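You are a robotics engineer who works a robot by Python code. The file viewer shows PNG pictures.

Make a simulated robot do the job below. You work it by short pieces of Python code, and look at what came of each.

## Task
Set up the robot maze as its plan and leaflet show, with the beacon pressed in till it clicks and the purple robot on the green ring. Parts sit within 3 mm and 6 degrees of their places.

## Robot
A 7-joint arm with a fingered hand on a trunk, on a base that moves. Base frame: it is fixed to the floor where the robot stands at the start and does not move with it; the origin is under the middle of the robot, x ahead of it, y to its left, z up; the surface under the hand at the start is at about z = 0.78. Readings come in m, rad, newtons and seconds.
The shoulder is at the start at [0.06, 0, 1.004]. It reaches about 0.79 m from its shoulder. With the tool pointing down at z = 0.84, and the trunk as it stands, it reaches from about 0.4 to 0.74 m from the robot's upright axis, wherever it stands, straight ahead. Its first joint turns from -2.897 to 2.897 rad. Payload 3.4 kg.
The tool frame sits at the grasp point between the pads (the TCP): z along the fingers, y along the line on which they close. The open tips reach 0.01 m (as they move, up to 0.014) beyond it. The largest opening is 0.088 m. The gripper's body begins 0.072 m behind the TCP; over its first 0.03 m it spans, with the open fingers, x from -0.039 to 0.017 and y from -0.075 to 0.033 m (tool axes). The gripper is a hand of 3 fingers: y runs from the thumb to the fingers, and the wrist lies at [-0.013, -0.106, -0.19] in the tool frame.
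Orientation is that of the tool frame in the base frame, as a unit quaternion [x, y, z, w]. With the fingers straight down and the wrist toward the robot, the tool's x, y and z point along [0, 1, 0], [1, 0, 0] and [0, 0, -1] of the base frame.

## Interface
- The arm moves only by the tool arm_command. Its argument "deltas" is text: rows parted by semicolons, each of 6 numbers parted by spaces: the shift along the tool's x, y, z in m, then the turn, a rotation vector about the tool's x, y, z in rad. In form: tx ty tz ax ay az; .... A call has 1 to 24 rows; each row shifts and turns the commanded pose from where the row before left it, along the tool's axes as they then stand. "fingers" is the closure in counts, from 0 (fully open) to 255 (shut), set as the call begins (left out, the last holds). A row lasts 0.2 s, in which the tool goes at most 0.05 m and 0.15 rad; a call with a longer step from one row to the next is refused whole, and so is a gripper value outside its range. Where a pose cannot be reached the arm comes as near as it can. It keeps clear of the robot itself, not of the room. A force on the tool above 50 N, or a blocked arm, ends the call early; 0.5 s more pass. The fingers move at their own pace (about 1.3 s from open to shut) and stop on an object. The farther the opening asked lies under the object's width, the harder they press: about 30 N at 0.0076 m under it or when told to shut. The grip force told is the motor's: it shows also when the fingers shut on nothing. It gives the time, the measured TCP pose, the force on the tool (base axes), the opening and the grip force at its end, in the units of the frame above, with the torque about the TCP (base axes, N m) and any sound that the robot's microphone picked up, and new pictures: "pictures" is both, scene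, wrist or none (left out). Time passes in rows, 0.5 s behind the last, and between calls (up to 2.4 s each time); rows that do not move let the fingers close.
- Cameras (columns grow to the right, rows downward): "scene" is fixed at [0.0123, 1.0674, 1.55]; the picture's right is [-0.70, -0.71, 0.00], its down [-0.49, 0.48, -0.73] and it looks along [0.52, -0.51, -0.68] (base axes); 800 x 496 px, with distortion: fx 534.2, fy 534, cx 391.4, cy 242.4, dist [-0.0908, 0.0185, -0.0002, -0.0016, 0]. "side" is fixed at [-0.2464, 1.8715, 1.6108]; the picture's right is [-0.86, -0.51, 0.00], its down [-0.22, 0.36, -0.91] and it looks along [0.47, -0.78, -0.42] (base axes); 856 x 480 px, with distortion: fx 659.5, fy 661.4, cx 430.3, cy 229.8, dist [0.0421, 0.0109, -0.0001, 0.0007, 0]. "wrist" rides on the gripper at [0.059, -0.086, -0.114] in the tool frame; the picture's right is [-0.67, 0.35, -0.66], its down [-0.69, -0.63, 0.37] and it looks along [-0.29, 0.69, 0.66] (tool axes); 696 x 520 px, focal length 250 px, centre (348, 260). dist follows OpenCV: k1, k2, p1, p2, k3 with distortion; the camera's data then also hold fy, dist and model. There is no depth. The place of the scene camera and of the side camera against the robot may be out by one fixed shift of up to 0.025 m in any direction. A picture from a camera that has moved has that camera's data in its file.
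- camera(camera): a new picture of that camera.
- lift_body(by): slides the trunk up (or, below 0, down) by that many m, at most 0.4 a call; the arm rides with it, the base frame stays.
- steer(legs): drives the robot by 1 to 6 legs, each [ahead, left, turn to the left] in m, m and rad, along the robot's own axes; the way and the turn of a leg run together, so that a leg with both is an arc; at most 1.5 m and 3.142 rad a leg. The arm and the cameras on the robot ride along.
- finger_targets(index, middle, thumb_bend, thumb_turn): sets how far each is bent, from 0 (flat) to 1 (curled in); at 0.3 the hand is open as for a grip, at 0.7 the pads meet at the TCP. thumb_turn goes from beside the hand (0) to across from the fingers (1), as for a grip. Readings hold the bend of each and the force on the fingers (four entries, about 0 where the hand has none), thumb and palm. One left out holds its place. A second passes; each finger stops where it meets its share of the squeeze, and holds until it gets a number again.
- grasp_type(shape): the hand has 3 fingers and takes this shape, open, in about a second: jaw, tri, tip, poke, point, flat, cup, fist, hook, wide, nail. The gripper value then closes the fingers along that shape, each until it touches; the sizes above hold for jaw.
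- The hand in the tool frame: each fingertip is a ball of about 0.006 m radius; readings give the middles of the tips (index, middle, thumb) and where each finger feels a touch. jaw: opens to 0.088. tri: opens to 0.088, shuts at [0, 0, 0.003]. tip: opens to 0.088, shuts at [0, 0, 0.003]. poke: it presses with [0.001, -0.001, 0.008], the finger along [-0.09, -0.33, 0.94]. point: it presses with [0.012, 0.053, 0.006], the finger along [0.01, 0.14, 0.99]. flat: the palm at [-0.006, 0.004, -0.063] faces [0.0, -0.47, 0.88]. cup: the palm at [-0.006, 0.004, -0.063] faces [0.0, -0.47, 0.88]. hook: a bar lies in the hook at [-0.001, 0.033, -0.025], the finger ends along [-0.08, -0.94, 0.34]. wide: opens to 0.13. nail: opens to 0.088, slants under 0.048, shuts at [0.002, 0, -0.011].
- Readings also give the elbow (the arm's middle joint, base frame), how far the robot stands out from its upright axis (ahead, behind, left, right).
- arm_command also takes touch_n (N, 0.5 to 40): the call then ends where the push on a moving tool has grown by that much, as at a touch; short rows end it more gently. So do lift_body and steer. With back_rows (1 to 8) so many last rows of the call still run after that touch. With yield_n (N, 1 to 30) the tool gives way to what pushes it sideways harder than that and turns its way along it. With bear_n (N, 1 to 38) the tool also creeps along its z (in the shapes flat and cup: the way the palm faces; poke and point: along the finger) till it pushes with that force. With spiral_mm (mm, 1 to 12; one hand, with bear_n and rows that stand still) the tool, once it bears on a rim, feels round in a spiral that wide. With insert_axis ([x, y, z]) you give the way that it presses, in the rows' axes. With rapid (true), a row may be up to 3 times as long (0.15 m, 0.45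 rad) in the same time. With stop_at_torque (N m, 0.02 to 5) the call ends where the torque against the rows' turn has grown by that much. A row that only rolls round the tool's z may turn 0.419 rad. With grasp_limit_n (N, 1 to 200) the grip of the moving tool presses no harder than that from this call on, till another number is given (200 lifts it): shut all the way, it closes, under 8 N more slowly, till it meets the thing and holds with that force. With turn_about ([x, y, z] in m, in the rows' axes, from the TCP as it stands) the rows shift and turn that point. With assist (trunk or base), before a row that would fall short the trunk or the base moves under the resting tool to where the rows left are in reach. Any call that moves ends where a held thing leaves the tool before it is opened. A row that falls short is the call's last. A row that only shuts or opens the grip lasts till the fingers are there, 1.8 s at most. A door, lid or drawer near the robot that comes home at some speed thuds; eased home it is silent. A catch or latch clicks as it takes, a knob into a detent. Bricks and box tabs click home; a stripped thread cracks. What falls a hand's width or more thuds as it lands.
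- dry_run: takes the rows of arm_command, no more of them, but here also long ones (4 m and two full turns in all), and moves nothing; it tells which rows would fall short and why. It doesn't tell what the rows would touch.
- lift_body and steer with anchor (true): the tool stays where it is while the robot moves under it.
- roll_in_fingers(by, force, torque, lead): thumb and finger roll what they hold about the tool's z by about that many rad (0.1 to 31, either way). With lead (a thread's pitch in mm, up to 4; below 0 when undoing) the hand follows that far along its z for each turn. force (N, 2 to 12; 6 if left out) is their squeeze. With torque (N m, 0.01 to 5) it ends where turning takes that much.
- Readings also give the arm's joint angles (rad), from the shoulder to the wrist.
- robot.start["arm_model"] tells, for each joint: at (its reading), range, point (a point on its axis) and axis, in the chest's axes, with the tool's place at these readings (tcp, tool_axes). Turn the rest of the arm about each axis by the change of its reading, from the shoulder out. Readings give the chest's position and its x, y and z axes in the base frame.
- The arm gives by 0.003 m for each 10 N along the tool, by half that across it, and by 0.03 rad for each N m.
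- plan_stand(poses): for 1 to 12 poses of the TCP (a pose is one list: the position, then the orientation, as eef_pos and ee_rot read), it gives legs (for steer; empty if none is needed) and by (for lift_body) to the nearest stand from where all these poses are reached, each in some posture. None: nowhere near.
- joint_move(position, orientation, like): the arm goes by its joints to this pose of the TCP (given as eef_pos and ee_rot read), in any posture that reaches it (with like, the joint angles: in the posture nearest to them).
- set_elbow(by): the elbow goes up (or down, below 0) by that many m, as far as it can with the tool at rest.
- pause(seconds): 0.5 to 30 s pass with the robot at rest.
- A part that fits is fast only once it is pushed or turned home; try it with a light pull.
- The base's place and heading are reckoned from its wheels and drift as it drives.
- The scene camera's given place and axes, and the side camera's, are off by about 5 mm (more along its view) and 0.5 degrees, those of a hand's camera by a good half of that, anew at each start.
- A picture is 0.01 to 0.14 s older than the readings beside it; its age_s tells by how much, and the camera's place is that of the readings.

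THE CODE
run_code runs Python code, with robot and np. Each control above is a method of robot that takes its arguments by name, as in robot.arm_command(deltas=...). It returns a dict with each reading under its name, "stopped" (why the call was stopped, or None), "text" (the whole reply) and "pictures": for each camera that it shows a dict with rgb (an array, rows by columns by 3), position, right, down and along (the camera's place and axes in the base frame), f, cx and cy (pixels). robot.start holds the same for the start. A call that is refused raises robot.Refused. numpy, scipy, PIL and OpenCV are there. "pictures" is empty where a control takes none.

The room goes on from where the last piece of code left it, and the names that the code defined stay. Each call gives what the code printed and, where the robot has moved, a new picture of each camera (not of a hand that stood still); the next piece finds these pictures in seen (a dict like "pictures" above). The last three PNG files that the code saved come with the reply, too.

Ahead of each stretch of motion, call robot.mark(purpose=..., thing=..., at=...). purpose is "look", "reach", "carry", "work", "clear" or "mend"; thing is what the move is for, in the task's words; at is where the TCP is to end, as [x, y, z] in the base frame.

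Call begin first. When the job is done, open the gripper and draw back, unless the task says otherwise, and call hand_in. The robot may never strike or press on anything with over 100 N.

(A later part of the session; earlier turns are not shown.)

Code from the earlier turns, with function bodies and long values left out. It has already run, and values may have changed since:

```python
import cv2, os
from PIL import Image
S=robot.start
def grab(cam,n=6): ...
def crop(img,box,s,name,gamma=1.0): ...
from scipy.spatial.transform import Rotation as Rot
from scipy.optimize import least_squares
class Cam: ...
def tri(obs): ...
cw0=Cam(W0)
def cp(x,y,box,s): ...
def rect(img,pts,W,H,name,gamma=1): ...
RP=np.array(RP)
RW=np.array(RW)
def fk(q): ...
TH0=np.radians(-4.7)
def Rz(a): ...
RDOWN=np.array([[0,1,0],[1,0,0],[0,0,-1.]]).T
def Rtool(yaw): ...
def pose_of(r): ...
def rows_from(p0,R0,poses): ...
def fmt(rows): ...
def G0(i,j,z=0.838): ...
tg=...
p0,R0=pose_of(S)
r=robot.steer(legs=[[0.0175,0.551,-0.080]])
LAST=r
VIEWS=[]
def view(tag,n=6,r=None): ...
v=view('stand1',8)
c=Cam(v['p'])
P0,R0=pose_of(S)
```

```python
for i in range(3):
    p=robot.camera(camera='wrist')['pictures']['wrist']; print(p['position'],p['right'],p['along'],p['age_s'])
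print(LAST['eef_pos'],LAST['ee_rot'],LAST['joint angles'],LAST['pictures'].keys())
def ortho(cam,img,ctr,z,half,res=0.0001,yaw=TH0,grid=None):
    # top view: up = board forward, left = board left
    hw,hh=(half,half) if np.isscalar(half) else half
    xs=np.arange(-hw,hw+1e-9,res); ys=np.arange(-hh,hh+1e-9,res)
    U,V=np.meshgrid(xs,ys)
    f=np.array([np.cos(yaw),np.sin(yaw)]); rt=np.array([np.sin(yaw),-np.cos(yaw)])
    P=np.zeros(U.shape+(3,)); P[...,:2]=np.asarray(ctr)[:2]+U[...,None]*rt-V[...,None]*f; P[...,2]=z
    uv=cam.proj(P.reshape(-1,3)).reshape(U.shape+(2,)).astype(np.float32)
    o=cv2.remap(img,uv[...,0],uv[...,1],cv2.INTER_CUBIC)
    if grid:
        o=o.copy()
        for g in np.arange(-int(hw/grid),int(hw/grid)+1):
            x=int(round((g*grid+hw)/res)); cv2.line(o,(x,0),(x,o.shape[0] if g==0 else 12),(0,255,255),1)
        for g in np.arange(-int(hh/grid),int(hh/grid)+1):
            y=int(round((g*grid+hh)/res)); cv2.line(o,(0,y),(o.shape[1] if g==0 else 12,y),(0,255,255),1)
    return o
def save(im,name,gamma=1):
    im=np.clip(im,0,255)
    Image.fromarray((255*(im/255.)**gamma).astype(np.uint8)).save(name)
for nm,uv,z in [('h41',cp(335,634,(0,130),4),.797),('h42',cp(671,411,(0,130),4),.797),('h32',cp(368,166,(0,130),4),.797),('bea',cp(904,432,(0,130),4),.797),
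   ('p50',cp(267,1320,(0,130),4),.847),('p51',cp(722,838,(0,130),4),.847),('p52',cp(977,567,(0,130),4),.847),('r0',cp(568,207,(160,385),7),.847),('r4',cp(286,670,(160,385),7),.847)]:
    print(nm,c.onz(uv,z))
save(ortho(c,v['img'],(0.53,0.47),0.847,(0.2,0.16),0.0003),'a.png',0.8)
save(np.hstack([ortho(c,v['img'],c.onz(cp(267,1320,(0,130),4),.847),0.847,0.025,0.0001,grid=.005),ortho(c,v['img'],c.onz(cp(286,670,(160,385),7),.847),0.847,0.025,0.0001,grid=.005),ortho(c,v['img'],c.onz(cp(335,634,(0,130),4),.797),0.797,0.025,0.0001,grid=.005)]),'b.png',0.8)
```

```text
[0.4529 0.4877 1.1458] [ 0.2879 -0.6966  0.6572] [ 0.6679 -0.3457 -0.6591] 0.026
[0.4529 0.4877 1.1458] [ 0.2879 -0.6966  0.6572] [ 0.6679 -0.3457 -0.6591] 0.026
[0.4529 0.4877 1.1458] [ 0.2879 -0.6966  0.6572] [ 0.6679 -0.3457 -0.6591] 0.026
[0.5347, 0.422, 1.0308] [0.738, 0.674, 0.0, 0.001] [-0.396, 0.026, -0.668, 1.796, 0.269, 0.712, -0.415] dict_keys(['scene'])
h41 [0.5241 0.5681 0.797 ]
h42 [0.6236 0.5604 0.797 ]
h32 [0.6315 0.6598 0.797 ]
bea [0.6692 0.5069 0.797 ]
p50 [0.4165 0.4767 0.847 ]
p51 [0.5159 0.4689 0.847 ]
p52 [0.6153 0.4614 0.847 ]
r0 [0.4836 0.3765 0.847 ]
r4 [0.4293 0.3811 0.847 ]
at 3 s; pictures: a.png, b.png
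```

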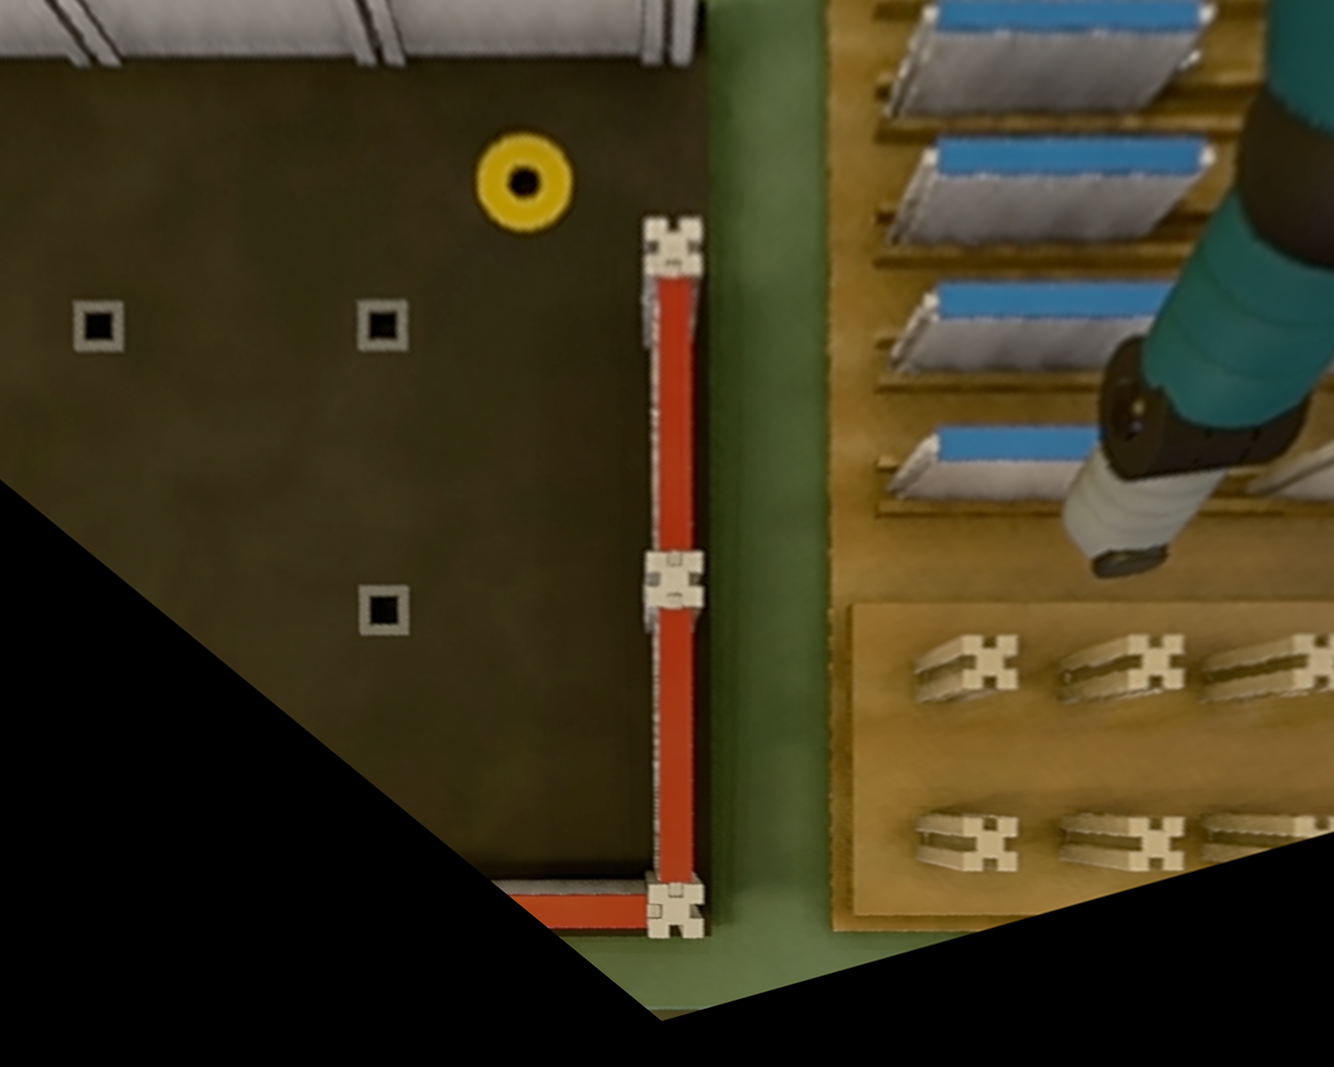

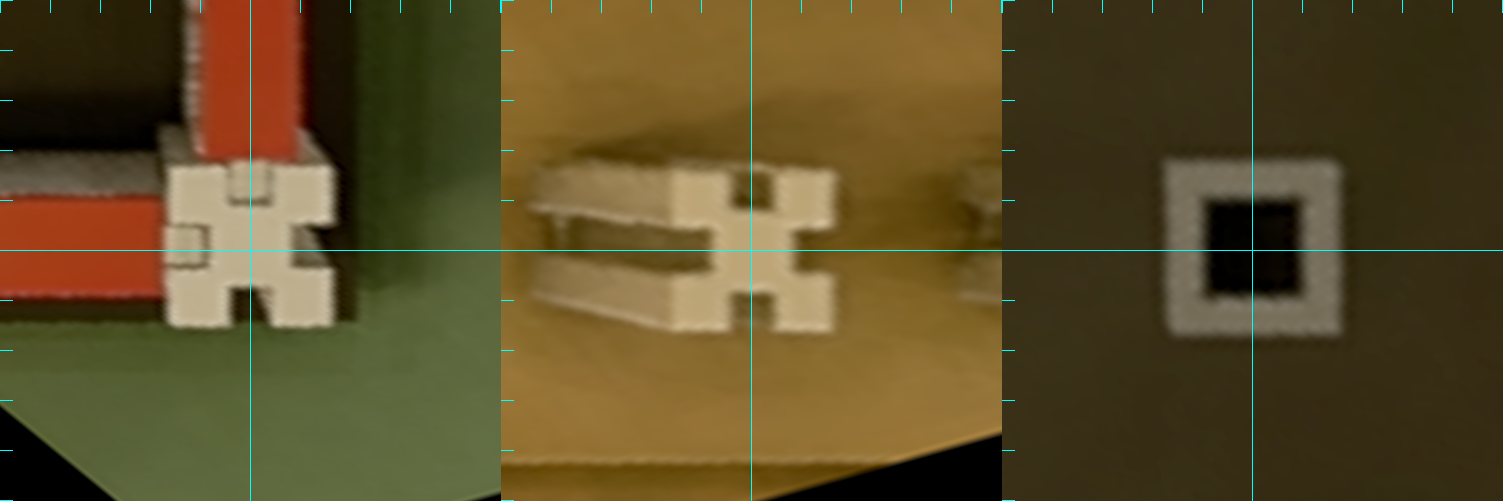

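```python
from scipy.spatial.transform import Slerp
from scipy.interpolate import PchipInterpolator
CMD=[*pose_of(LAST)]
LOG=[]
def brief(r):
    ks=['t','eef_pos','wrist_force','moment','width','finger_force','finger forces']
    s=' '.join('%s=%s'%(k,r[k]) for k in ks if k in r)
    extra=[l for l in r['text'].split('\n') if l.split(':')[0] not in ('t','eef_pos','ee_rot','wrist_force','moment','width','finger_force','shape','bend','finger forces','fingertips','joint angles','elbow','trunk travel left (down, up)','robot x, y, heading','stands out','chest position','chest axes')]
    print(s,'| stopped:',r['stopped'],'|',' / '.join(extra))
def send(poses,quiet=False,**kw):
    global LAST
    rows=rows_from(CMD[0],CMD[1],poses)
    r=robot.arm_command(deltas=fmt(rows),**kw)
    CMD[0],CMD[1]=np.array(poses[-1][0]),np.array(poses[-1][1])
    LAST=r; LOG.append((CMD[0].copy(),CMD[1].copy(),{k:x for k,x in r.items() if k!='pictures'}))
    if not quiet: brief(r)
    return r
def path(wps,R1=None,vmax=0.04,wmax=0.13,round_=0.02,rot_span=(0,1),nmin=2):
    """smooth rows from the commanded pose through waypoints (corners rounded), eased at both ends"""
    pts=[CMD[0]]+[np.array(w,float) for w in wps]
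    dense=[pts[0]]
    for k in range(1,len(pts)-1):
        a,b,c_=pts[k-1],pts[k],pts[k+1]
        la,lc=np.linalg.norm(a-b),np.linalg.norm(c_-b)
        ra,rc=min(round_,la*.5),min(round_,lc*.5)
        A=b+(a-b)/max(la,1e-9)*ra; C=b+(c_-b)/max(lc,1e-9)*rc
        for t in np.linspace(0,1,9): dense.append((1-t)**2*A+2*t*(1-t)*b+t*t*C)
    dense.append(pts[-1]); dense=np.array(dense)
    s=np.r_[0,np.cumsum(np.linalg.norm(np.diff(dense,axis=0),axis=1))]; L=max(s[-1],1e-9)
    R1=CMD[1] if R1 is None else R1
    rv=Rot.from_matrix(CMD[1].T@R1).as_rotvec()
    for n in range(nmin,60):
        tt=np.arange(n+1)/n; ea=min(0.5,max(0.25,2.0/n))
        vel=lambda t: np.minimum(1,np.minimum(t/ea,(1-t)/ea))
        g=np.linspace(0,1,401); cum=np.r_[0,np.cumsum((vel(g[1:])+vel(g[:-1]))/2)]; u=np.interp(tt,g,cum/cum[-1])
        w=np.clip((u-rot_span[0])/(rot_span[1]-rot_span[0]),0,1)
        if np.max(np.diff(u))*L<=vmax and np.max(np.diff(w))*np.linalg.norm(rv)<=wmax: break
    return [(np.array([np.interp(u[k]*L,s,dense[:,d]) for d in range(3)]),CMD[1]@Rot.from_rotvec(rv*w[k]).as_matrix()) for k in range(1,n+1)]
def go(wps,R1=None,fingers=None,kw={},**pk):
    ps=path(wps,R1,**pk)
    k=dict(kw)
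    if fingers is not None: k['fingers']=int(fingers)
    while len(ps)>24:
        r=send(ps[:24],**k); ps=ps[24:]
        if r['stopped']: return r
    return send(ps,**k)
tgt=np.array([0.4836,0.3765,0.90])
robot.mark(purpose='reach',thing='first post',at=[0.4836,0.3765,0.837])
r=go([tgt],Rtool(TH0),fingers=152)
print(r['text'])
v=view('hover r0')
c=Cam(v['p']); print(CMD[0],CMD[1].T@(c.pos-CMD[0]),'\n',c.R@CMD[1]); print(v['R'].T@(c.pos-v['P']),'\n',c.R@v['R'])
crop(v['img'],(150,200,450,480),4,'a.png',0.8)
```

```text
t=5.1 eef_pos=[0.4827, 0.3757, 0.9012] wrist_force=[1.0, 0.2, 0.3] moment=[0.03, -0.01, -0.05] width=0.0358 finger_force=0.1 finger forces=[0.0, 0.1, 0.0, 0.1, 0.1, 0.0] | stopped: None | joints allow a turn about the tool's z of: [0.175, -3.142]
t: 5.1
eef_pos: [0.4827, 0.3757, 0.9012]
ee_rot: [0.733, 0.68, 0.001, 0.0]
wrist_force: [1.0, 0.2, 0.3]
moment: [0.03, -0.01, -0.05]
width: 0.0358
finger_force: 0.1
shape: jaw
bend: [0.54, 0.54, 0.54, 1.0]
finger forces: [0.0, 0.1, 0.0, 0.1, 0.1, 0.0]
fingertips: [[0.0052, 0.0224, 0.003], [-0.009, 0.024, 0.0033], [0.0005, -0.0238, 0.0023]]
joint angles: [-0.183, 0.131, -0.668, 2.149, 0.918, 0.456, -1.218]
elbow: [0.1615, 0.5242, 1.2577]
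joints allow a turn about the tool's z of: [0.175, -3.142]
trunk travel left (down, up): [-0.477, 0.113]
robot x, y, heading: [0.0429, 0.542, -0.086]
stands out: [0.51, 0.245, 0.268, 0.263]
chest position: [0.0406, 0.5447, 1.0032]
chest axes: [[0.9962, -0.0877, 0.0004], [0.0877, 0.9962, -0.0004], [-0.0004, 0.0004, 1.0]]
[0.4836 0.3765 0.9   ] [ 0.0566 -0.0867 -0.1158] 
 [[-0.6702  0.3502 -0.6544]
 [-0.6872 -0.6258  0.3689]
 [-0.2804  0.6969  0.6601]]
[ 0.0582 -0.0853 -0.1146] 
 [[-0.6717  0.3463 -0.6549]
 [-0.6833 -0.6312  0.367 ]
 [-0.2862  0.694   0.6606]]
at 5 s; pictures: scene, wrist, side, a.png
```

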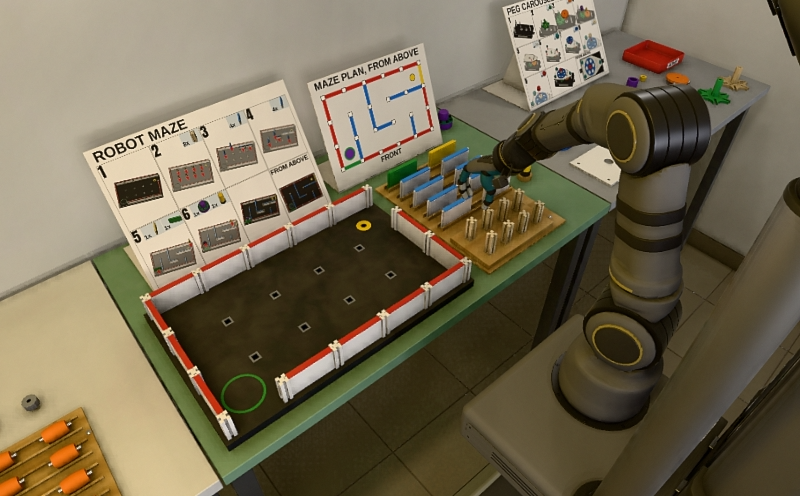

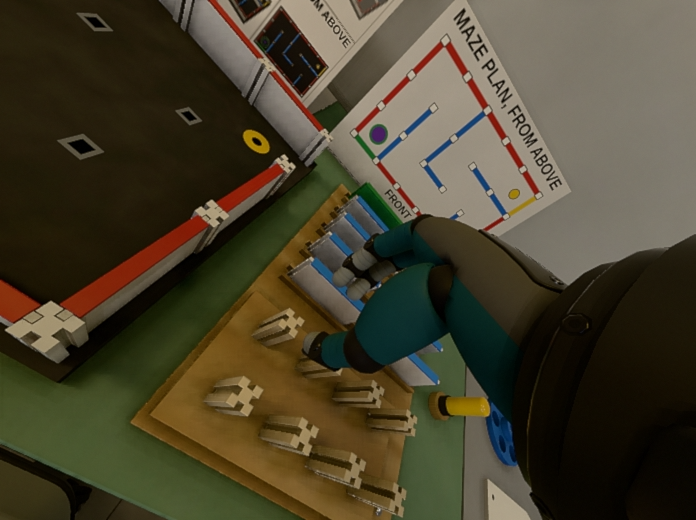

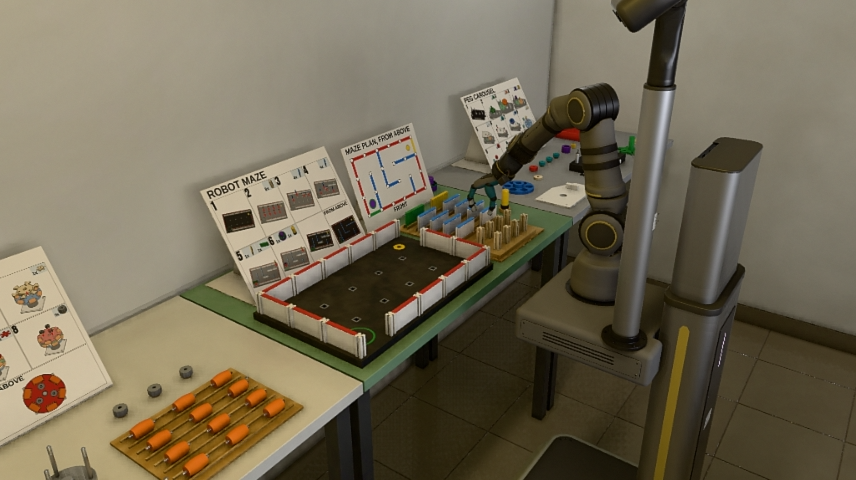

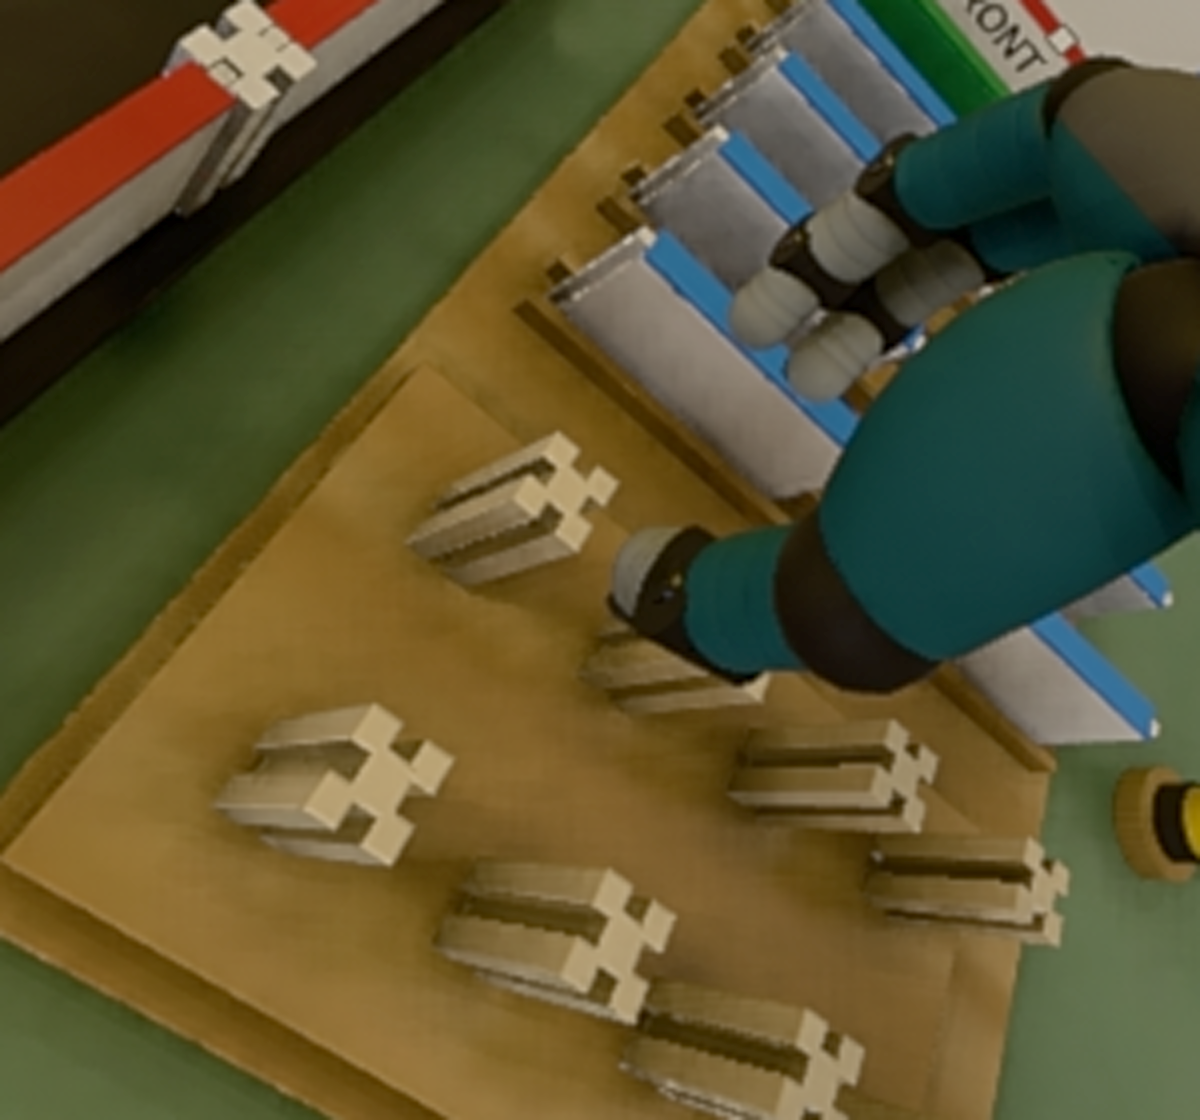

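```python
from scipy.ndimage import map_coordinates, gaussian_filter1d, spline_filter
import copy
def poly_edges(pts,z):
    pts=np.array(pts,float); P=np.c_[pts,np.full(len(pts),z)]
    return np.stack([P,np.roll(P,-1,0)],1)
def post_outline(a,g,d):
    h=a/2; w=g/2; q=[(h,-h),(h,-w),(h-d,-w),(h-d,w),(h,w)]
    out=[]
    for k in range(4):
        cs_,sn=np.round(np.cos(k*np.pi/2)),np.round(np.sin(k*np.pi/2))
        out+=[(cs_*x-sn*y,sn*x+cs_*y) for x,y in q]
    return out
def sq(a): h=a/2; return [(h,-h),(h,h),(-h,h),(-h,-h)]
def prep(v):
    if 'sp' not in v: v['sp']=[spline_filter(v['fl'][...,k].astype(np.float64),3) for k in range(3)]
    return v['sp']
def occluded(cpos,X,boxes,eps=0.0004):
    occ=np.zeros(len(X),bool)
    for ctr,R,h in boxes:
        o=R.T@(cpos-ctr); D=(X-cpos)@R; D=np.where(np.abs(D)<1e-12,1e-12,D); hh=np.asarray(h)-eps
        t1=(-hh-o)/D; t2=(hh-o)/D
        tn=np.minimum(t1,t2).max(1); tf=np.maximum(t1,t2).min(1)
        occ|=(tn<tf)&(tn<1)&(tf>0)
    return occ
def handmask(v):
    if 'hm' in v: return v['hm']
    m=np.zeros((520,696),np.uint8)
    cv2.fillPoly(m,[np.array([(372,236),(415,210),(470,222),(560,285),(600,260),(696,228),(696,520),(522,520),(508,440),(514,385),(450,335),(400,362),(365,378),(340,365),(348,325),(368,290),(395,268)],np.int32)],1)
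    c=Cam(v['p']); ft=np.array(v['r']['fingertips']); Pw=v['P']+ft@v['R'].T; uv=c.proj(Pw)
    def circ(p,rad): return [(p[0]+rad*np.cos(t),p[1]+rad*np.sin(t)) for t in np.linspace(0,6.28,16)]
    for pts in (circ(uv[0],15)+circ((395,238),20),circ(uv[1],15)+circ((395,262),18),circ(uv[2]+[0,0],19)+circ(uv[2]+[12,14],19)+circ((362,350),26)):
        cv2.fillPoly(m,[cv2.convexHull(np.array(pts,np.float32)).astype(np.int32)],1)
    v['hm']=m; return m
def measure(v,c,E,boxes=(),rng=2.5,chunk=7,trim=1.2,minstr=6,usemask=True,minlen=3.2):
    """E: (n,2,3) world edges -> list of (edge idx, s, point, normal, strength, npx)"""
    sp=prep(v); H,W=sp[0].shape; out=[]
    T=np.arange(-rng-1.5,rng+1.51,0.25); hm=handmask(v) if usemask else np.zeros((H,W),np.uint8)
    items=[]
    for k,(A,B) in enumerate(E):
        if min((A-c.pos)@c.R[2],(B-c.pos)@c.R[2])<0.02: continue
        a,b=c.proj(A),c.proj(B); L=np.linalg.norm(b-a)
        if L<minlen or L>2000: continue
        n=max(1,int(round((L-2*trim)/chunk))); ss=np.linspace(trim/L,1-trim/L,n+1)
        for j in range(n): items.append((k,ss[j],ss[j+1]))
    if not items: return out
    it=np.array(items); ks=it[:,0].astype(int)
    SS=it[:,1:2]+(it[:,2:3]-it[:,1:2])*np.linspace(0,1,7)
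    X=E[ks,0][:,None]+SS[...,None]*(E[ks,1]-E[ks,0])[:,None]
    UV=c.proj(X.reshape(-1,3)).reshape(-1,7,2)
    ok=((UV[...,0]>5)&(UV[...,0]<W-6)&(UV[...,1]>5)&(UV[...,1]<H-6)).all(1)
    ui=np.clip(np.round(UV).astype(int),0,[W-1,H-1]); ok&=~(hm[ui[...,1],ui[...,0]]>0).any(1)
    if len(boxes): ok&=~occluded(c.pos,X[:,::3].reshape(-1,3),boxes).reshape(-1,3).any(1)
    idx=np.where(ok)[0]
    if not len(idx): return out
    d=UV[idx,-1]-UV[idx,0]; ln=np.linalg.norm(d,axis=1); d/=ln[:,None]; N=np.c_[-d[:,1],d[:,0]]
    G=UV[idx][:,:,None,:]+T[None,None,:,None]*N[:,None,None,:]
    prof=np.stack([map_coordinates(s_,[G[...,1],G[...,0]],order=3,prefilter=False,mode='nearest').mean(1) for s_ in sp],-1)
    g=np.linalg.norm(gaussian_filter1d(prof,1.5,axis=1,order=1,mode='nearest'),axis=2)*4/np.sqrt(3)
    for m,i in enumerate(idx):
        gg=g[m]; pk=[j for j in range(1,len(T)-1) if gg[j]>=gg[j-1] and gg[j]>gg[j+1] and abs(T[j])<=rng and gg[j]>minstr]
        if not pk: continue
        j=max(pk,key=lambda j:gg[j]*np.exp(-T[j]**2/(2*(rng*0.7)**2)))
        t=T[j]+0.25*0.5*(gg[j-1]-gg[j+1])/(gg[j-1]-2*gg[j]+gg[j+1])
        out.append((ks[i],SS[i,3],UV[i,3]+t*N[m],N[m],gg[j],ln[m]))
    return out
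def pack(ms):
    if not ms: return None
    return dict(k=np.array([m[0] for m in ms]),s=np.array([m[1] for m in ms]),m=np.array([m[2] for m in ms]),n=np.array([m[3] for m in ms]),
                w=np.array([min(1,m[4]/20)*np.sqrt(min(1,(m[5]+1)/6)) for m in ms]))
def resid(c,E,M):
    X=E[M['k'],0]+M['s'][:,None]*(E[M['k'],1]-E[M['k'],0])
    return ((c.proj(X)-M['m'])*M['n']).sum(1)*M['w']
def xf(E,p,R): return E@R.T+p
def camadj(c,d):
    # d: shift (3) and rotation (3) in the camera's own axes
    o=copy.copy(c); o.pos=c.pos+c.R.T@np.asarray(d[:3]); o.R=Rot.from_rotvec(d[3:6]).as_matrix().T@c.R; return o
def draw(v,c,E,box,s,name=None,M=None,gamma=0.8,col=(0,255,255)):
    x0,y0,x1,y1=box
    im=cv2.resize(v['img'][y0:y1,x0:x1],None,fx=s,fy=s,interpolation=cv2.INTER_CUBIC); im=(255*(im/255.)**gamma).astype(np.uint8)
    f=lambda p:tuple(np.round(((np.clip(p,-3000,3000)-[x0,y0]+.5)*s-.5)*16).astype(int).tolist())
    for A,B in E:
        if min((A-c.pos)@c.R[2],(B-c.pos)@c.R[2])<0.02: continue
        cv2.line(im,f(c.proj(A)),f(c.proj(B)),col,1,cv2.LINE_AA,4)
    if M is not None:
        for m in M['m']: cv2.circle(im,f(m),24,(255,0,255),-1,cv2.LINE_AA,4)
    if name: Image.fromarray(im).save(name)
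    return im
# scene parameters
PAR=dict(bx=0,by=0,bth=TH0,zb=0.797,zt=0.847,pitch=0.1,a=0.0162,g=0.0045,d=0.0042,so=0.0175,si=0.0097,wt=0.010,zw=0.847,zr=0.847)
def Gp(P,i,j,z=None):
    th=P['bth']; u=np.array([np.sin(th),-np.cos(th)]); f=np.array([np.cos(th),np.sin(th)])
    return np.r_[np.array([P['bx'],P['by']])+P['pitch']*(u*(i-4)+f*(j-1)),P['zb'] if z is None else z]
PAR['bx'],PAR['by']=0.5241,0.5681
OUTER=[(i,j) for i in range(6) for j in range(4) if i in(0,5) or j in(0,3)]
INNER=[(i,j) for i in range(1,5) for j in (1,2)]
REDW=[((i,3),(i+1,3)) for i in range(5)]+[((i,0),(i+1,0)) for i in range(1,5)]+[((0,j),(0,j+1)) for j in range(3)]+[((5,j),(5,j+1)) for j in range(2)]
STATE=dict(posts=set(),rack=set(range(8)),walls=[],rackw=set(range(10)))
for k in range(8):
    p=np.array([0.4836,0.3765,0])+Rz(TH0)@np.array([-0.0545*(k//4),-0.05*(k%4),0]); PAR['rx%d'%k],PAR['ry%d'%k],PAR['rt%d'%k]=p[0],p[1],TH0
def scene_edges(P,st):
    Rb=Rz(P['bth']); Es=[]; names=[]
    po=poly_edges(post_outline(P['a'],P['g'],P['d']),0); so=np.r_[poly_edges(sq(P['so']),0),poly_edges(sq(P['si']),0)]
    for ij in INNER:
        if ij not in st['posts']: Es.append(xf(so,Gp(P,*ij),Rb)); names+=[('s',ij)]*8
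    for ij in OUTER:
        used=[np.subtract(b if a==ij else a,ij) for a,b in REDW+st['walls'] if ij in(a,b)]
        sides={(0,1):0,(-1,0):1,(0,-1):2,(1,0):3}
        skip=[sides[tuple(u)] for u in used]
        keep=[5*k+m for k in range(4) for m in range(5) if k not in skip]
        Es.append(xf(po[keep],Gp(P,*ij,P['zt']),Rb)); names+=[('o',ij)]*len(keep)
    for a,b in REDW:
        A,B=Gp(P,*a,P['zw']),Gp(P,*b,P['zw']); d=(B-A)/P['pitch']; n=np.array([-d[1],d[0],0])*P['wt']/2
        Es.append(np.array([[A+d*.012+s*n,B-d*.012+s*n] for s in(-1,1)])); names+=[('w',(a,b))]*2
    for k in sorted(st['rack']):
        Es.append(xf(po,np.array([P['rx%d'%k],P['ry%d'%k],P['zr']]),Rz(P['rt%d'%k]))); names+=[('r',k)]*20
    return np.concatenate(Es),names
def scene_boxes(P,st):
    Rb=Rz(P['bth']); B=[]; zm=(P['zb']+P['zt'])/2; hz=(P['zt']-P['zb'])/2
    for ij in OUTER+list(st['posts']): B.append((Gp(P,*ij,zm),Rb,(.0081,.0081,hz)))
    for a,b in REDW+st['walls']:
        B.append(((Gp(P,*a,zm)+Gp(P,*b,zm))/2,Rb,(.042,.005,hz) if a[0]==b[0] else (.005,.042,hz)))
    for k in st['rack']: B.append((np.array([P['rx%d'%k],P['ry%d'%k],P['zr']-hz]),Rb,(.0081,.0081,hz)))
    return B
for v in VIEWS: v['st']=copy.deepcopy(STATE)
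E,names=scene_edges(PAR,STATE)
for v,nm in zip(VIEWS,['a.png','b.png']):
    c=Cam(v['p']); M=pack(measure(v,c,E,scene_boxes(PAR,STATE)))
    draw(v,c,E,(0,0,450,520),3,nm,M)
```

```text
at 5 s; pictures: a.png, b.png
```

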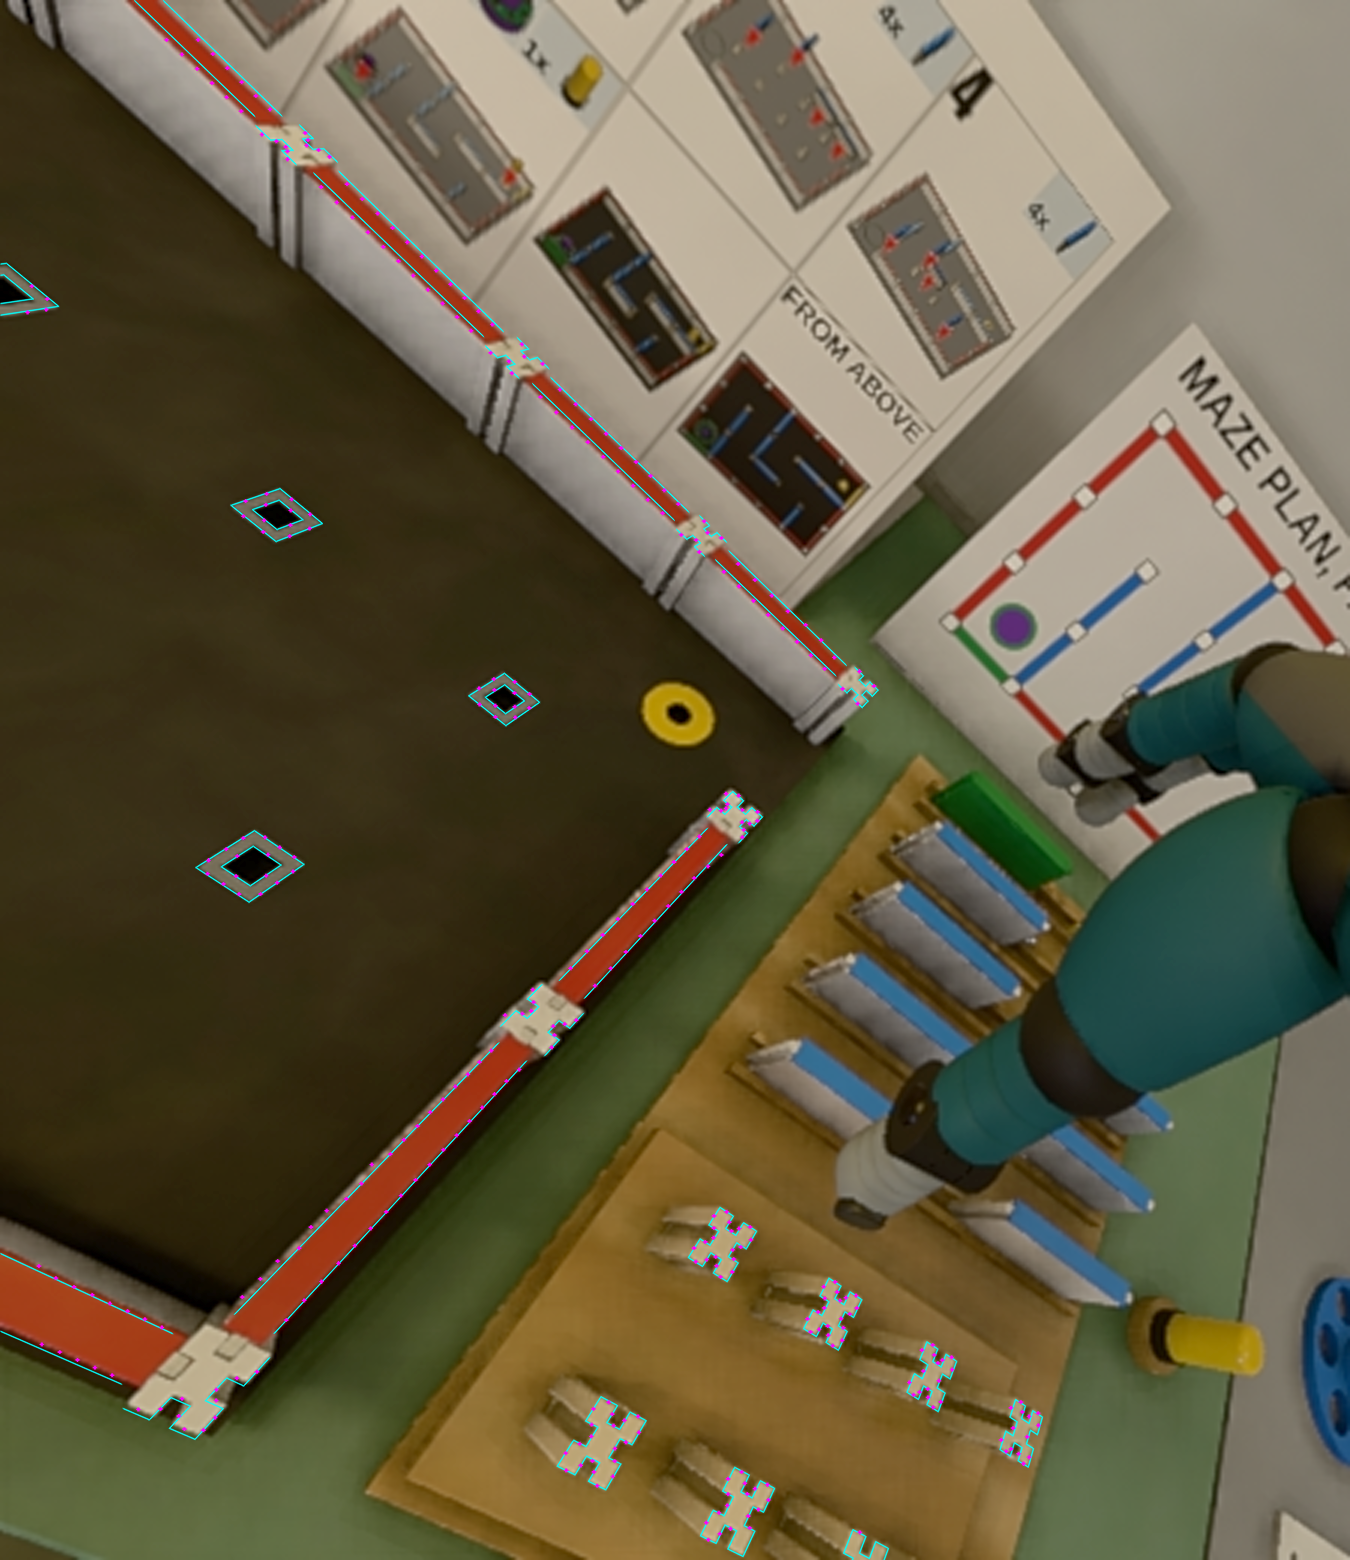

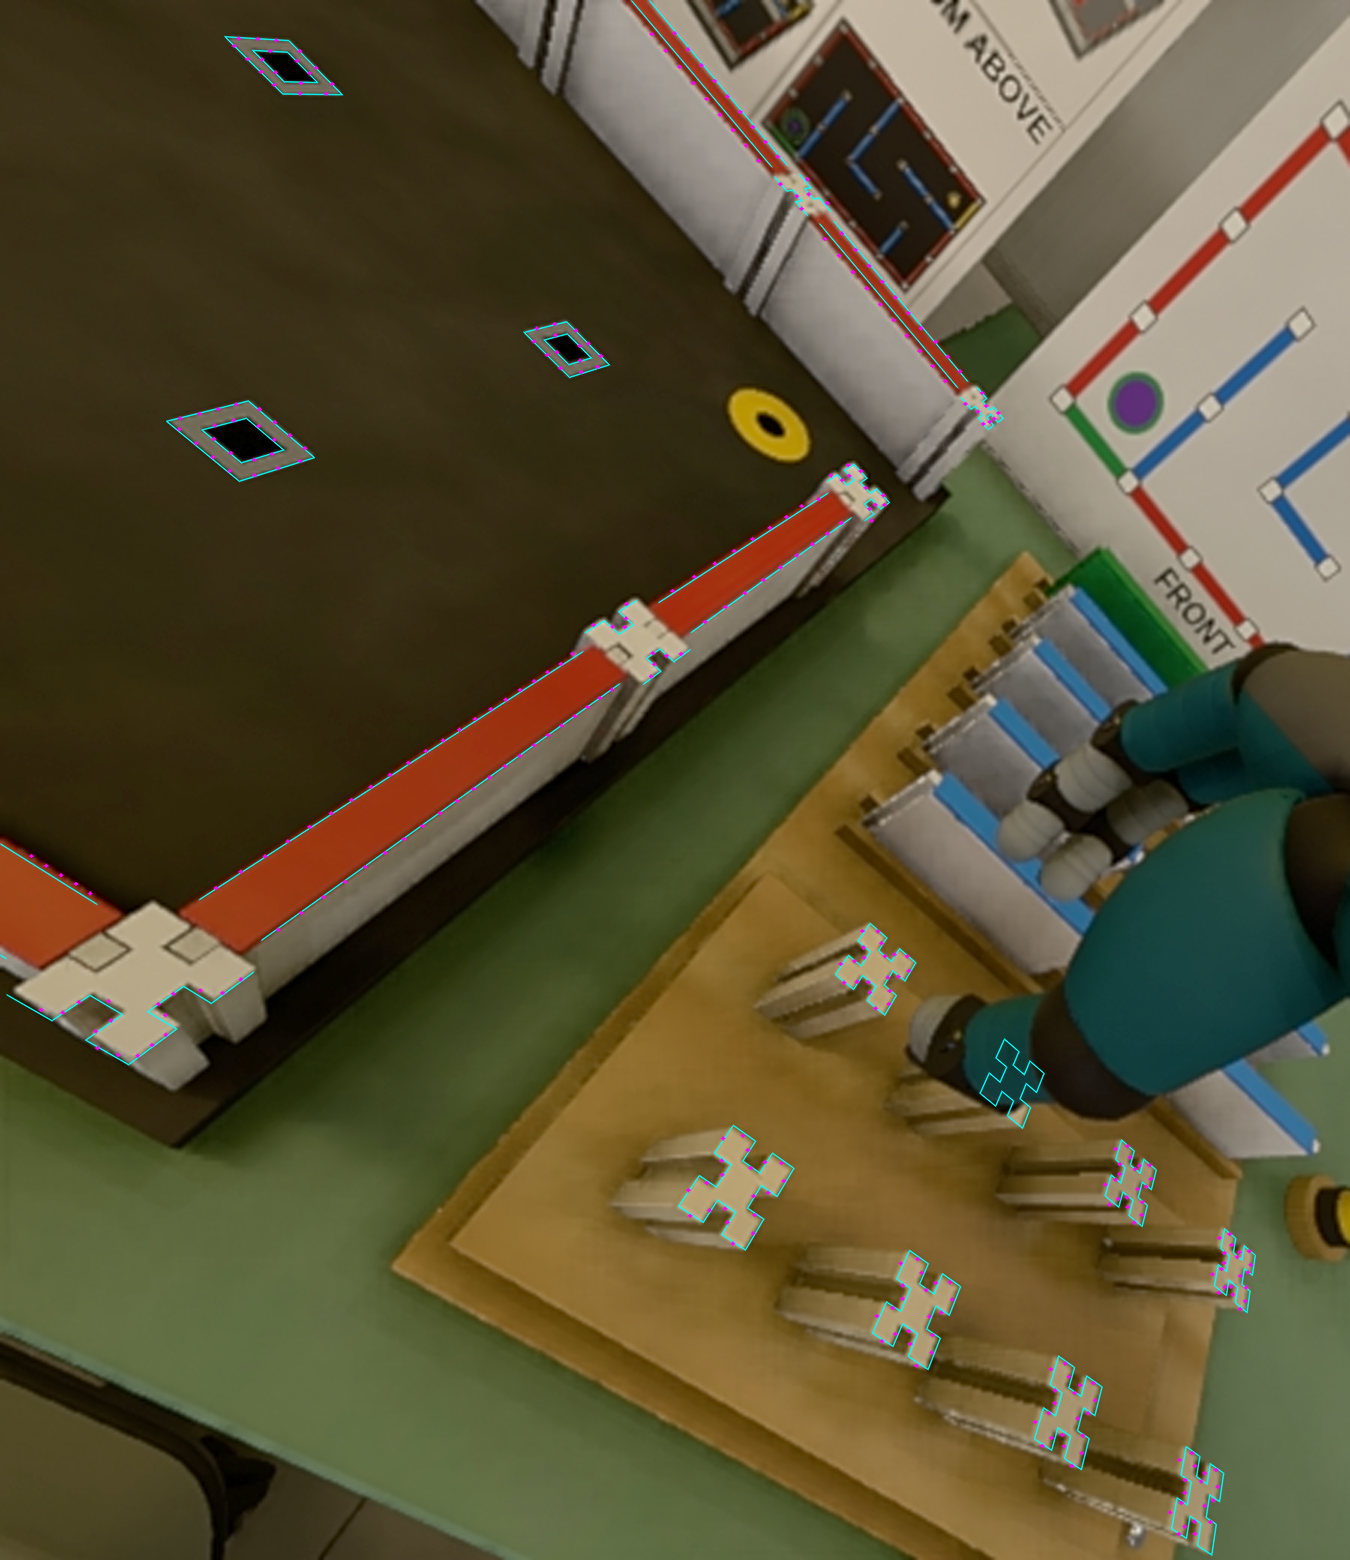

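```python
for k in range(6): PAR['m%d'%k]=0.0
PAR['df']=0.0
def vcam(v,P,dv=None):
    if 'c0' not in v: v['c0']=Cam(v['p'])
    c=camadj(v['c0'],[P['m%d'%k] for k in range(6)]); c.fx=c.fy=c.fx+P['df']
    dv=v.get('dv',np.zeros(6)) if dv is None else dv
    return camadj(c,dv)
def BA(views,keys,prior={},sv=(0.0003,0.001),iters=3,rng=(2.5,1.5,1.2),sig=0.25):
    for it in range(iters):
        Ms=[]
        for v in views:
            E,_=scene_edges(PAR,v['st']); Ms.append(pack(measure(v,vcam(v,PAR),E,scene_boxes(PAR,v['st'])+v.get('held',[]),rng=rng[min(it,len(rng)-1)])))
        x0=np.r_[[PAR[k] for k in keys],np.concatenate([v.get('dv',np.zeros(6)) for v in views])]
        sw=np.tile(np.repeat(sv,3),len(views))
        def f(x):
            P=dict(PAR); P.update(zip(keys,x)); R=[]; cache={}
            for n,(v,M) in enumerate(zip(views,Ms)):
                if M is None: continue
                key=str(v['st'])
                if key not in cache: cache[key]=scene_edges(P,v['st'])[0]
                e=resid(vcam(v,P,x[len(keys)+6*n:len(keys)+6*n+6]),cache[key],M)/sig
                R.append(np.sign(e)*np.sqrt(np.log1p(e*e)))
            R.append(x[len(keys):]/sw); R.append([(P[k]-m)/s for k,(m,s) in prior.items()])
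            return np.concatenate(R)
        sol=least_squares(f,x0,x_scale=1e-3,diff_step=None,max_nfev=12)
        PAR.update(zip(keys,sol.x))
        for n,v in enumerate(views): v['dv']=sol.x[len(keys)+6*n:len(keys)+6*n+6]
    sd=np.sqrt(np.diag(np.linalg.pinv(sol.jac.T@sol.jac)))
    for v,M in zip(views,Ms):
        if M is None: continue
        e=resid(vcam(v,PAR),scene_edges(PAR,v['st'])[0],M); print(v['tag'],len(e),'med|e| %.3f'%np.median(abs(e)),'dv(mm,mrad)',np.round(v['dv']*1e3,2))
    print(' '.join('%s=%.4f(%.4f)'%(k,PAR[k],s) for k,s in zip(keys,sd)))
MP={'m%d'%k:(0,0.002 if k<3 else 0.005) for k in range(6)}
keys=['bx','by','bth','zb','zt','zw','zr','a','g','d','so','si','wt']+['m%d'%k for k in range(6)]+[s+str(k) for k in range(8) for s in('rx','ry','rt')]
import time; t=time.time()
BA(VIEWS,keys,MP); print(time.time()-t)
v=VIEWS[-1]; c=vcam(v,PAR)
RCT=np.mean([Cam(w['p']).R@w['R'] for w in VIEWS]+[cw0.R@R0],0); u_,_,vt=np.linalg.svd(RCT); RCT=u_@vt
PCT=np.mean([w['R'].T@(Cam(w['p']).pos-w['P']) for w in VIEWS]+[R0.T@(cw0.pos-P0)],0); print(PCT)
def toolpose(v):
    c0=Cam(v['p']); R=c0.R.T@RCT; return c0.pos-R@PCT,R
ims=[]
for v in VIEWS:
    c=vcam(v,PAR,np.zeros(6)); P,R=toolpose(v); E=[]
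    for ft in v['r']['fingertips']:
        X=P+R@np.array(ft); d=X-c.pos; d/=np.linalg.norm(d); e1=np.cross(d,[0,0,1]); e1/=np.linalg.norm(e1); e2=np.cross(d,e1)
        pts=np.array([X+.006*(np.cos(t)*e1+np.sin(t)*e2) for t in np.linspace(0,6.283,25)]); E+=list(np.stack([pts[:-1],pts[1:]],1))
    ims.append(draw(v,c,np.array(E),(270,230,400,420),6))
save(np.hstack(ims),'a.png')
```

```text
stand1 315 med|e| 0.065 dv(mm,mrad) [ 0.04 -0.4   0.01 -0.48  0.13 -0.22]
hover r0 310 med|e| 0.090 dv(mm,mrad) [-0.05  0.4  -0.01  0.49 -0.23  0.24]
bx=0.5240(0.0021) by=0.5693(0.0020) bth=-0.0790(0.0041) zb=0.7965(0.0020) zt=0.8460(0.0020) zw=0.8445(0.0020) zr=0.8447(0.0020) a=0.0163(0.0000) g=0.0044(0.0000) d=0.0040(0.0000) so=0.0173(0.0001) si=0.0100(0.0001) wt=0.0104(0.0000) m0=-0.0001(0.0020) m1=-0.0001(0.0020) m2=-0.0002(0.0020) m3=0.0002(0.0027) m4=-0.0027(0.0018) m5=0.0004(0.0028) rx0=0.4838(0.0020) ry0=0.3768(0.0020) rt0=-0.0796(0.0097) rx1=0.4797(0.0021) ry1=0.3268(0.0020) rt1=-0.0777(0.0165) rx2=0.4757(0.0021) ry2=0.2769(0.0020) rt2=-0.0845(0.0134) rx3=0.4716(0.0022) ry3=0.2271(0.0020) rt3=-0.0852(0.0159) rx4=0.4288(0.0020) ry4=0.3811(0.0020) rt4=-0.0782(0.0073) rx5=0.4247(0.0021) ry5=0.3311(0.0020) rt5=-0.0813(0.0083) rx6=0.4211(0.0021) ry6=0.2871(0.0020) rt6=-0.0910(0.0169) rx7=0.4166(0.0022) ry7=0.2314(0.0020) rt7=-0.0825(0.0133)
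12.869508504867554
[ 0.0579 -0.0862 -0.1147]
at 5 s; pictures: a.png
```

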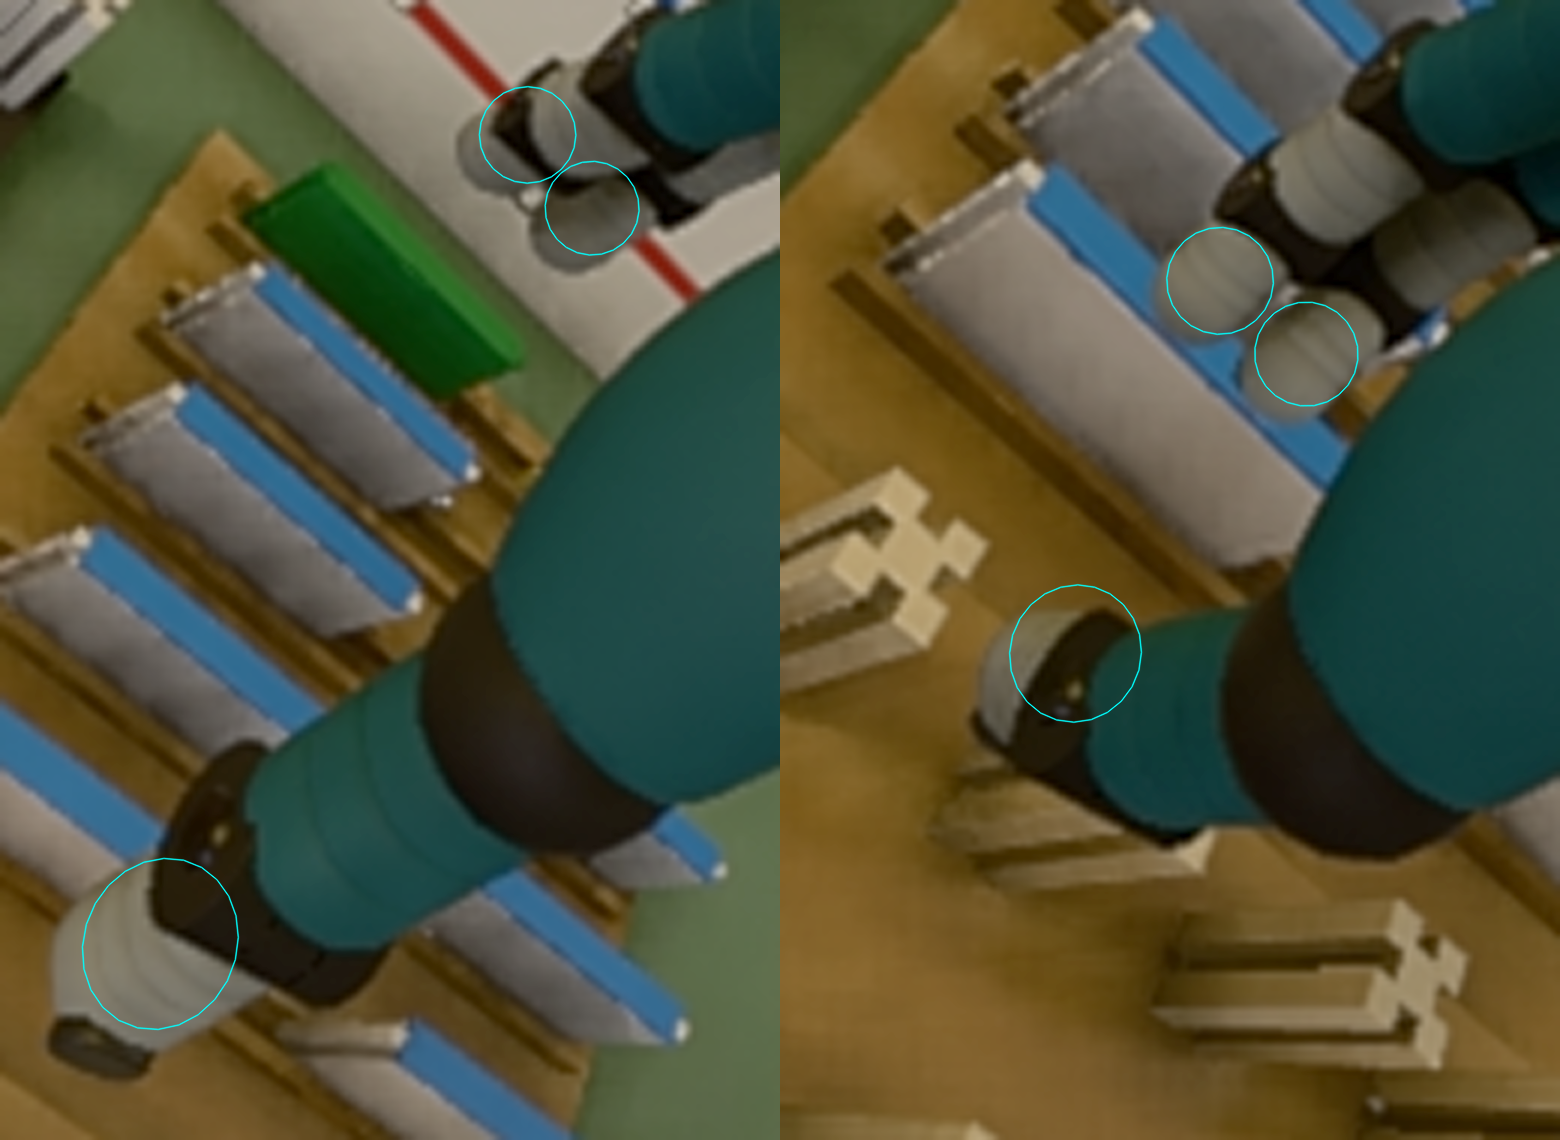

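```python
PAR['rx6'],PAR['ry6'],PAR['rt6']=0.4207,0.2813,-0.08
def tool_from(v,c=None):
    P,R=toolpose(v); cm=vcam(v,PAR,np.zeros(6)); c=c or vcam(v,PAR)
    Rct=cm.R@R; pct=R.T@(cm.pos-P); R2=c.R.T@Rct
    return c.pos-R2@pct,R2
def loc(v,sv=(0.001,0.003),rng=(3,1.5,1.2),sig=0.25,pr=True):
    E,_=scene_edges(PAR,v['st']); B=scene_boxes(PAR,v['st'])+v.get('held',[]); sw=np.repeat(sv,3); x=v.get('dv',np.zeros(6))
    for g in rng:
        M=pack(measure(v,vcam(v,PAR,x),E,B,rng=g))
        def f(x):
            e=resid(vcam(v,PAR,x),E,M)/sig
            return np.r_[np.sign(e)*np.sqrt(np.log1p(e*e)),x/sw]
        sol=least_squares(f,x,x_scale=1e-3); x=sol.x
    v['dv']=x; v['M']=M; e=resid(vcam(v,PAR),E,M)
    v['TP'],v['TR']=tool_from(v)
    if pr: print('loc',v['tag'],len(e),'med %.3f'%np.median(abs(e)),'dv',np.round(x*1e3,2),'tool-cmd mm',np.round((v['TP']-v['cmd'][0])*1e3,2),'mrad',np.round(Rot.from_matrix(v['TR']@v['cmd'][1].T).as_rotvec()*1e3,1))
    return v['TP'],v['TR']
def view(tag,n=5,r=None):
    p,_=grab('wrist',n); r=r or LAST; P,R=pose_of(r)
    v=dict(tag=tag,p=p,img=p['rgb'],fl=p['fl'],P=P,R=R,r={k:x for k,x in r.items() if k!='pictures'},st=copy.deepcopy(STATE),cmd=(CMD[0].copy(),CMD[1].copy()))
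    VIEWS.append(v); return v
v=VIEWS[-1]; v['cmd']=(CMD[0].copy(),CMD[1].copy()); TP,TR=loc(v)
def aim(v,P,R):
    """commanded pose that brings the seen tool pose of view v to P,R"""
    return v['cmd'][0]+(P-v['TP']), R@v['TR'].T@v['cmd'][1]
def rackpost(k): return np.array([PAR['rx%d'%k],PAR['ry%d'%k],PAR['zr']])
Rg=Rtool(-0.080); Pg=rackpost(0)+Rg@np.array([0.001,0,0.008])
Pc,Rc=aim(v,Pg,Rg); print(Pg,Pc)
r=go([Pc+[0,0,0.03],Pc],Rc,vmax=0.025)
v=view('at r0'); loc(v); print(Pg-v['TP'])
draw(v,vcam(v,PAR),scene_edges(PAR,STATE)[0],(200,200,450,450),5,'a.png')
```

```text
loc hover r0 322 med 0.089 dv [-0.09  0.43 -0.    0.7  -0.08  0.22] tool-cmd mm [-0.4  -0.75  0.91] mrad [ 3.1 -2.6  4.4]
[0.4839 0.3778 0.8367] [0.4843 0.3785 0.8358]
t=6.5 eef_pos=[0.4828, 0.3788, 0.8384] wrist_force=[-0.4, 0.0, -0.4] moment=[-0.03, -0.02, -0.01] width=0.0359 finger_force=0.1 finger forces=[0.0, 0.0, 0.0, 0.1, 0.1, 0.0] | stopped: None | joints allow a turn about the tool's z of: [0.349, -3.316]
loc at r0 306 med 0.140 dv [ 0.77 -0.03  0.21  1.39 -0.37  1.07] tool-cmd mm [-2.    0.67  0.93] mrad [-0.4  0.  -1. ]
[ 0.0016 -0.0014 -0.    ]
at 7 s; pictures: scene, wrist, side, a.png
```

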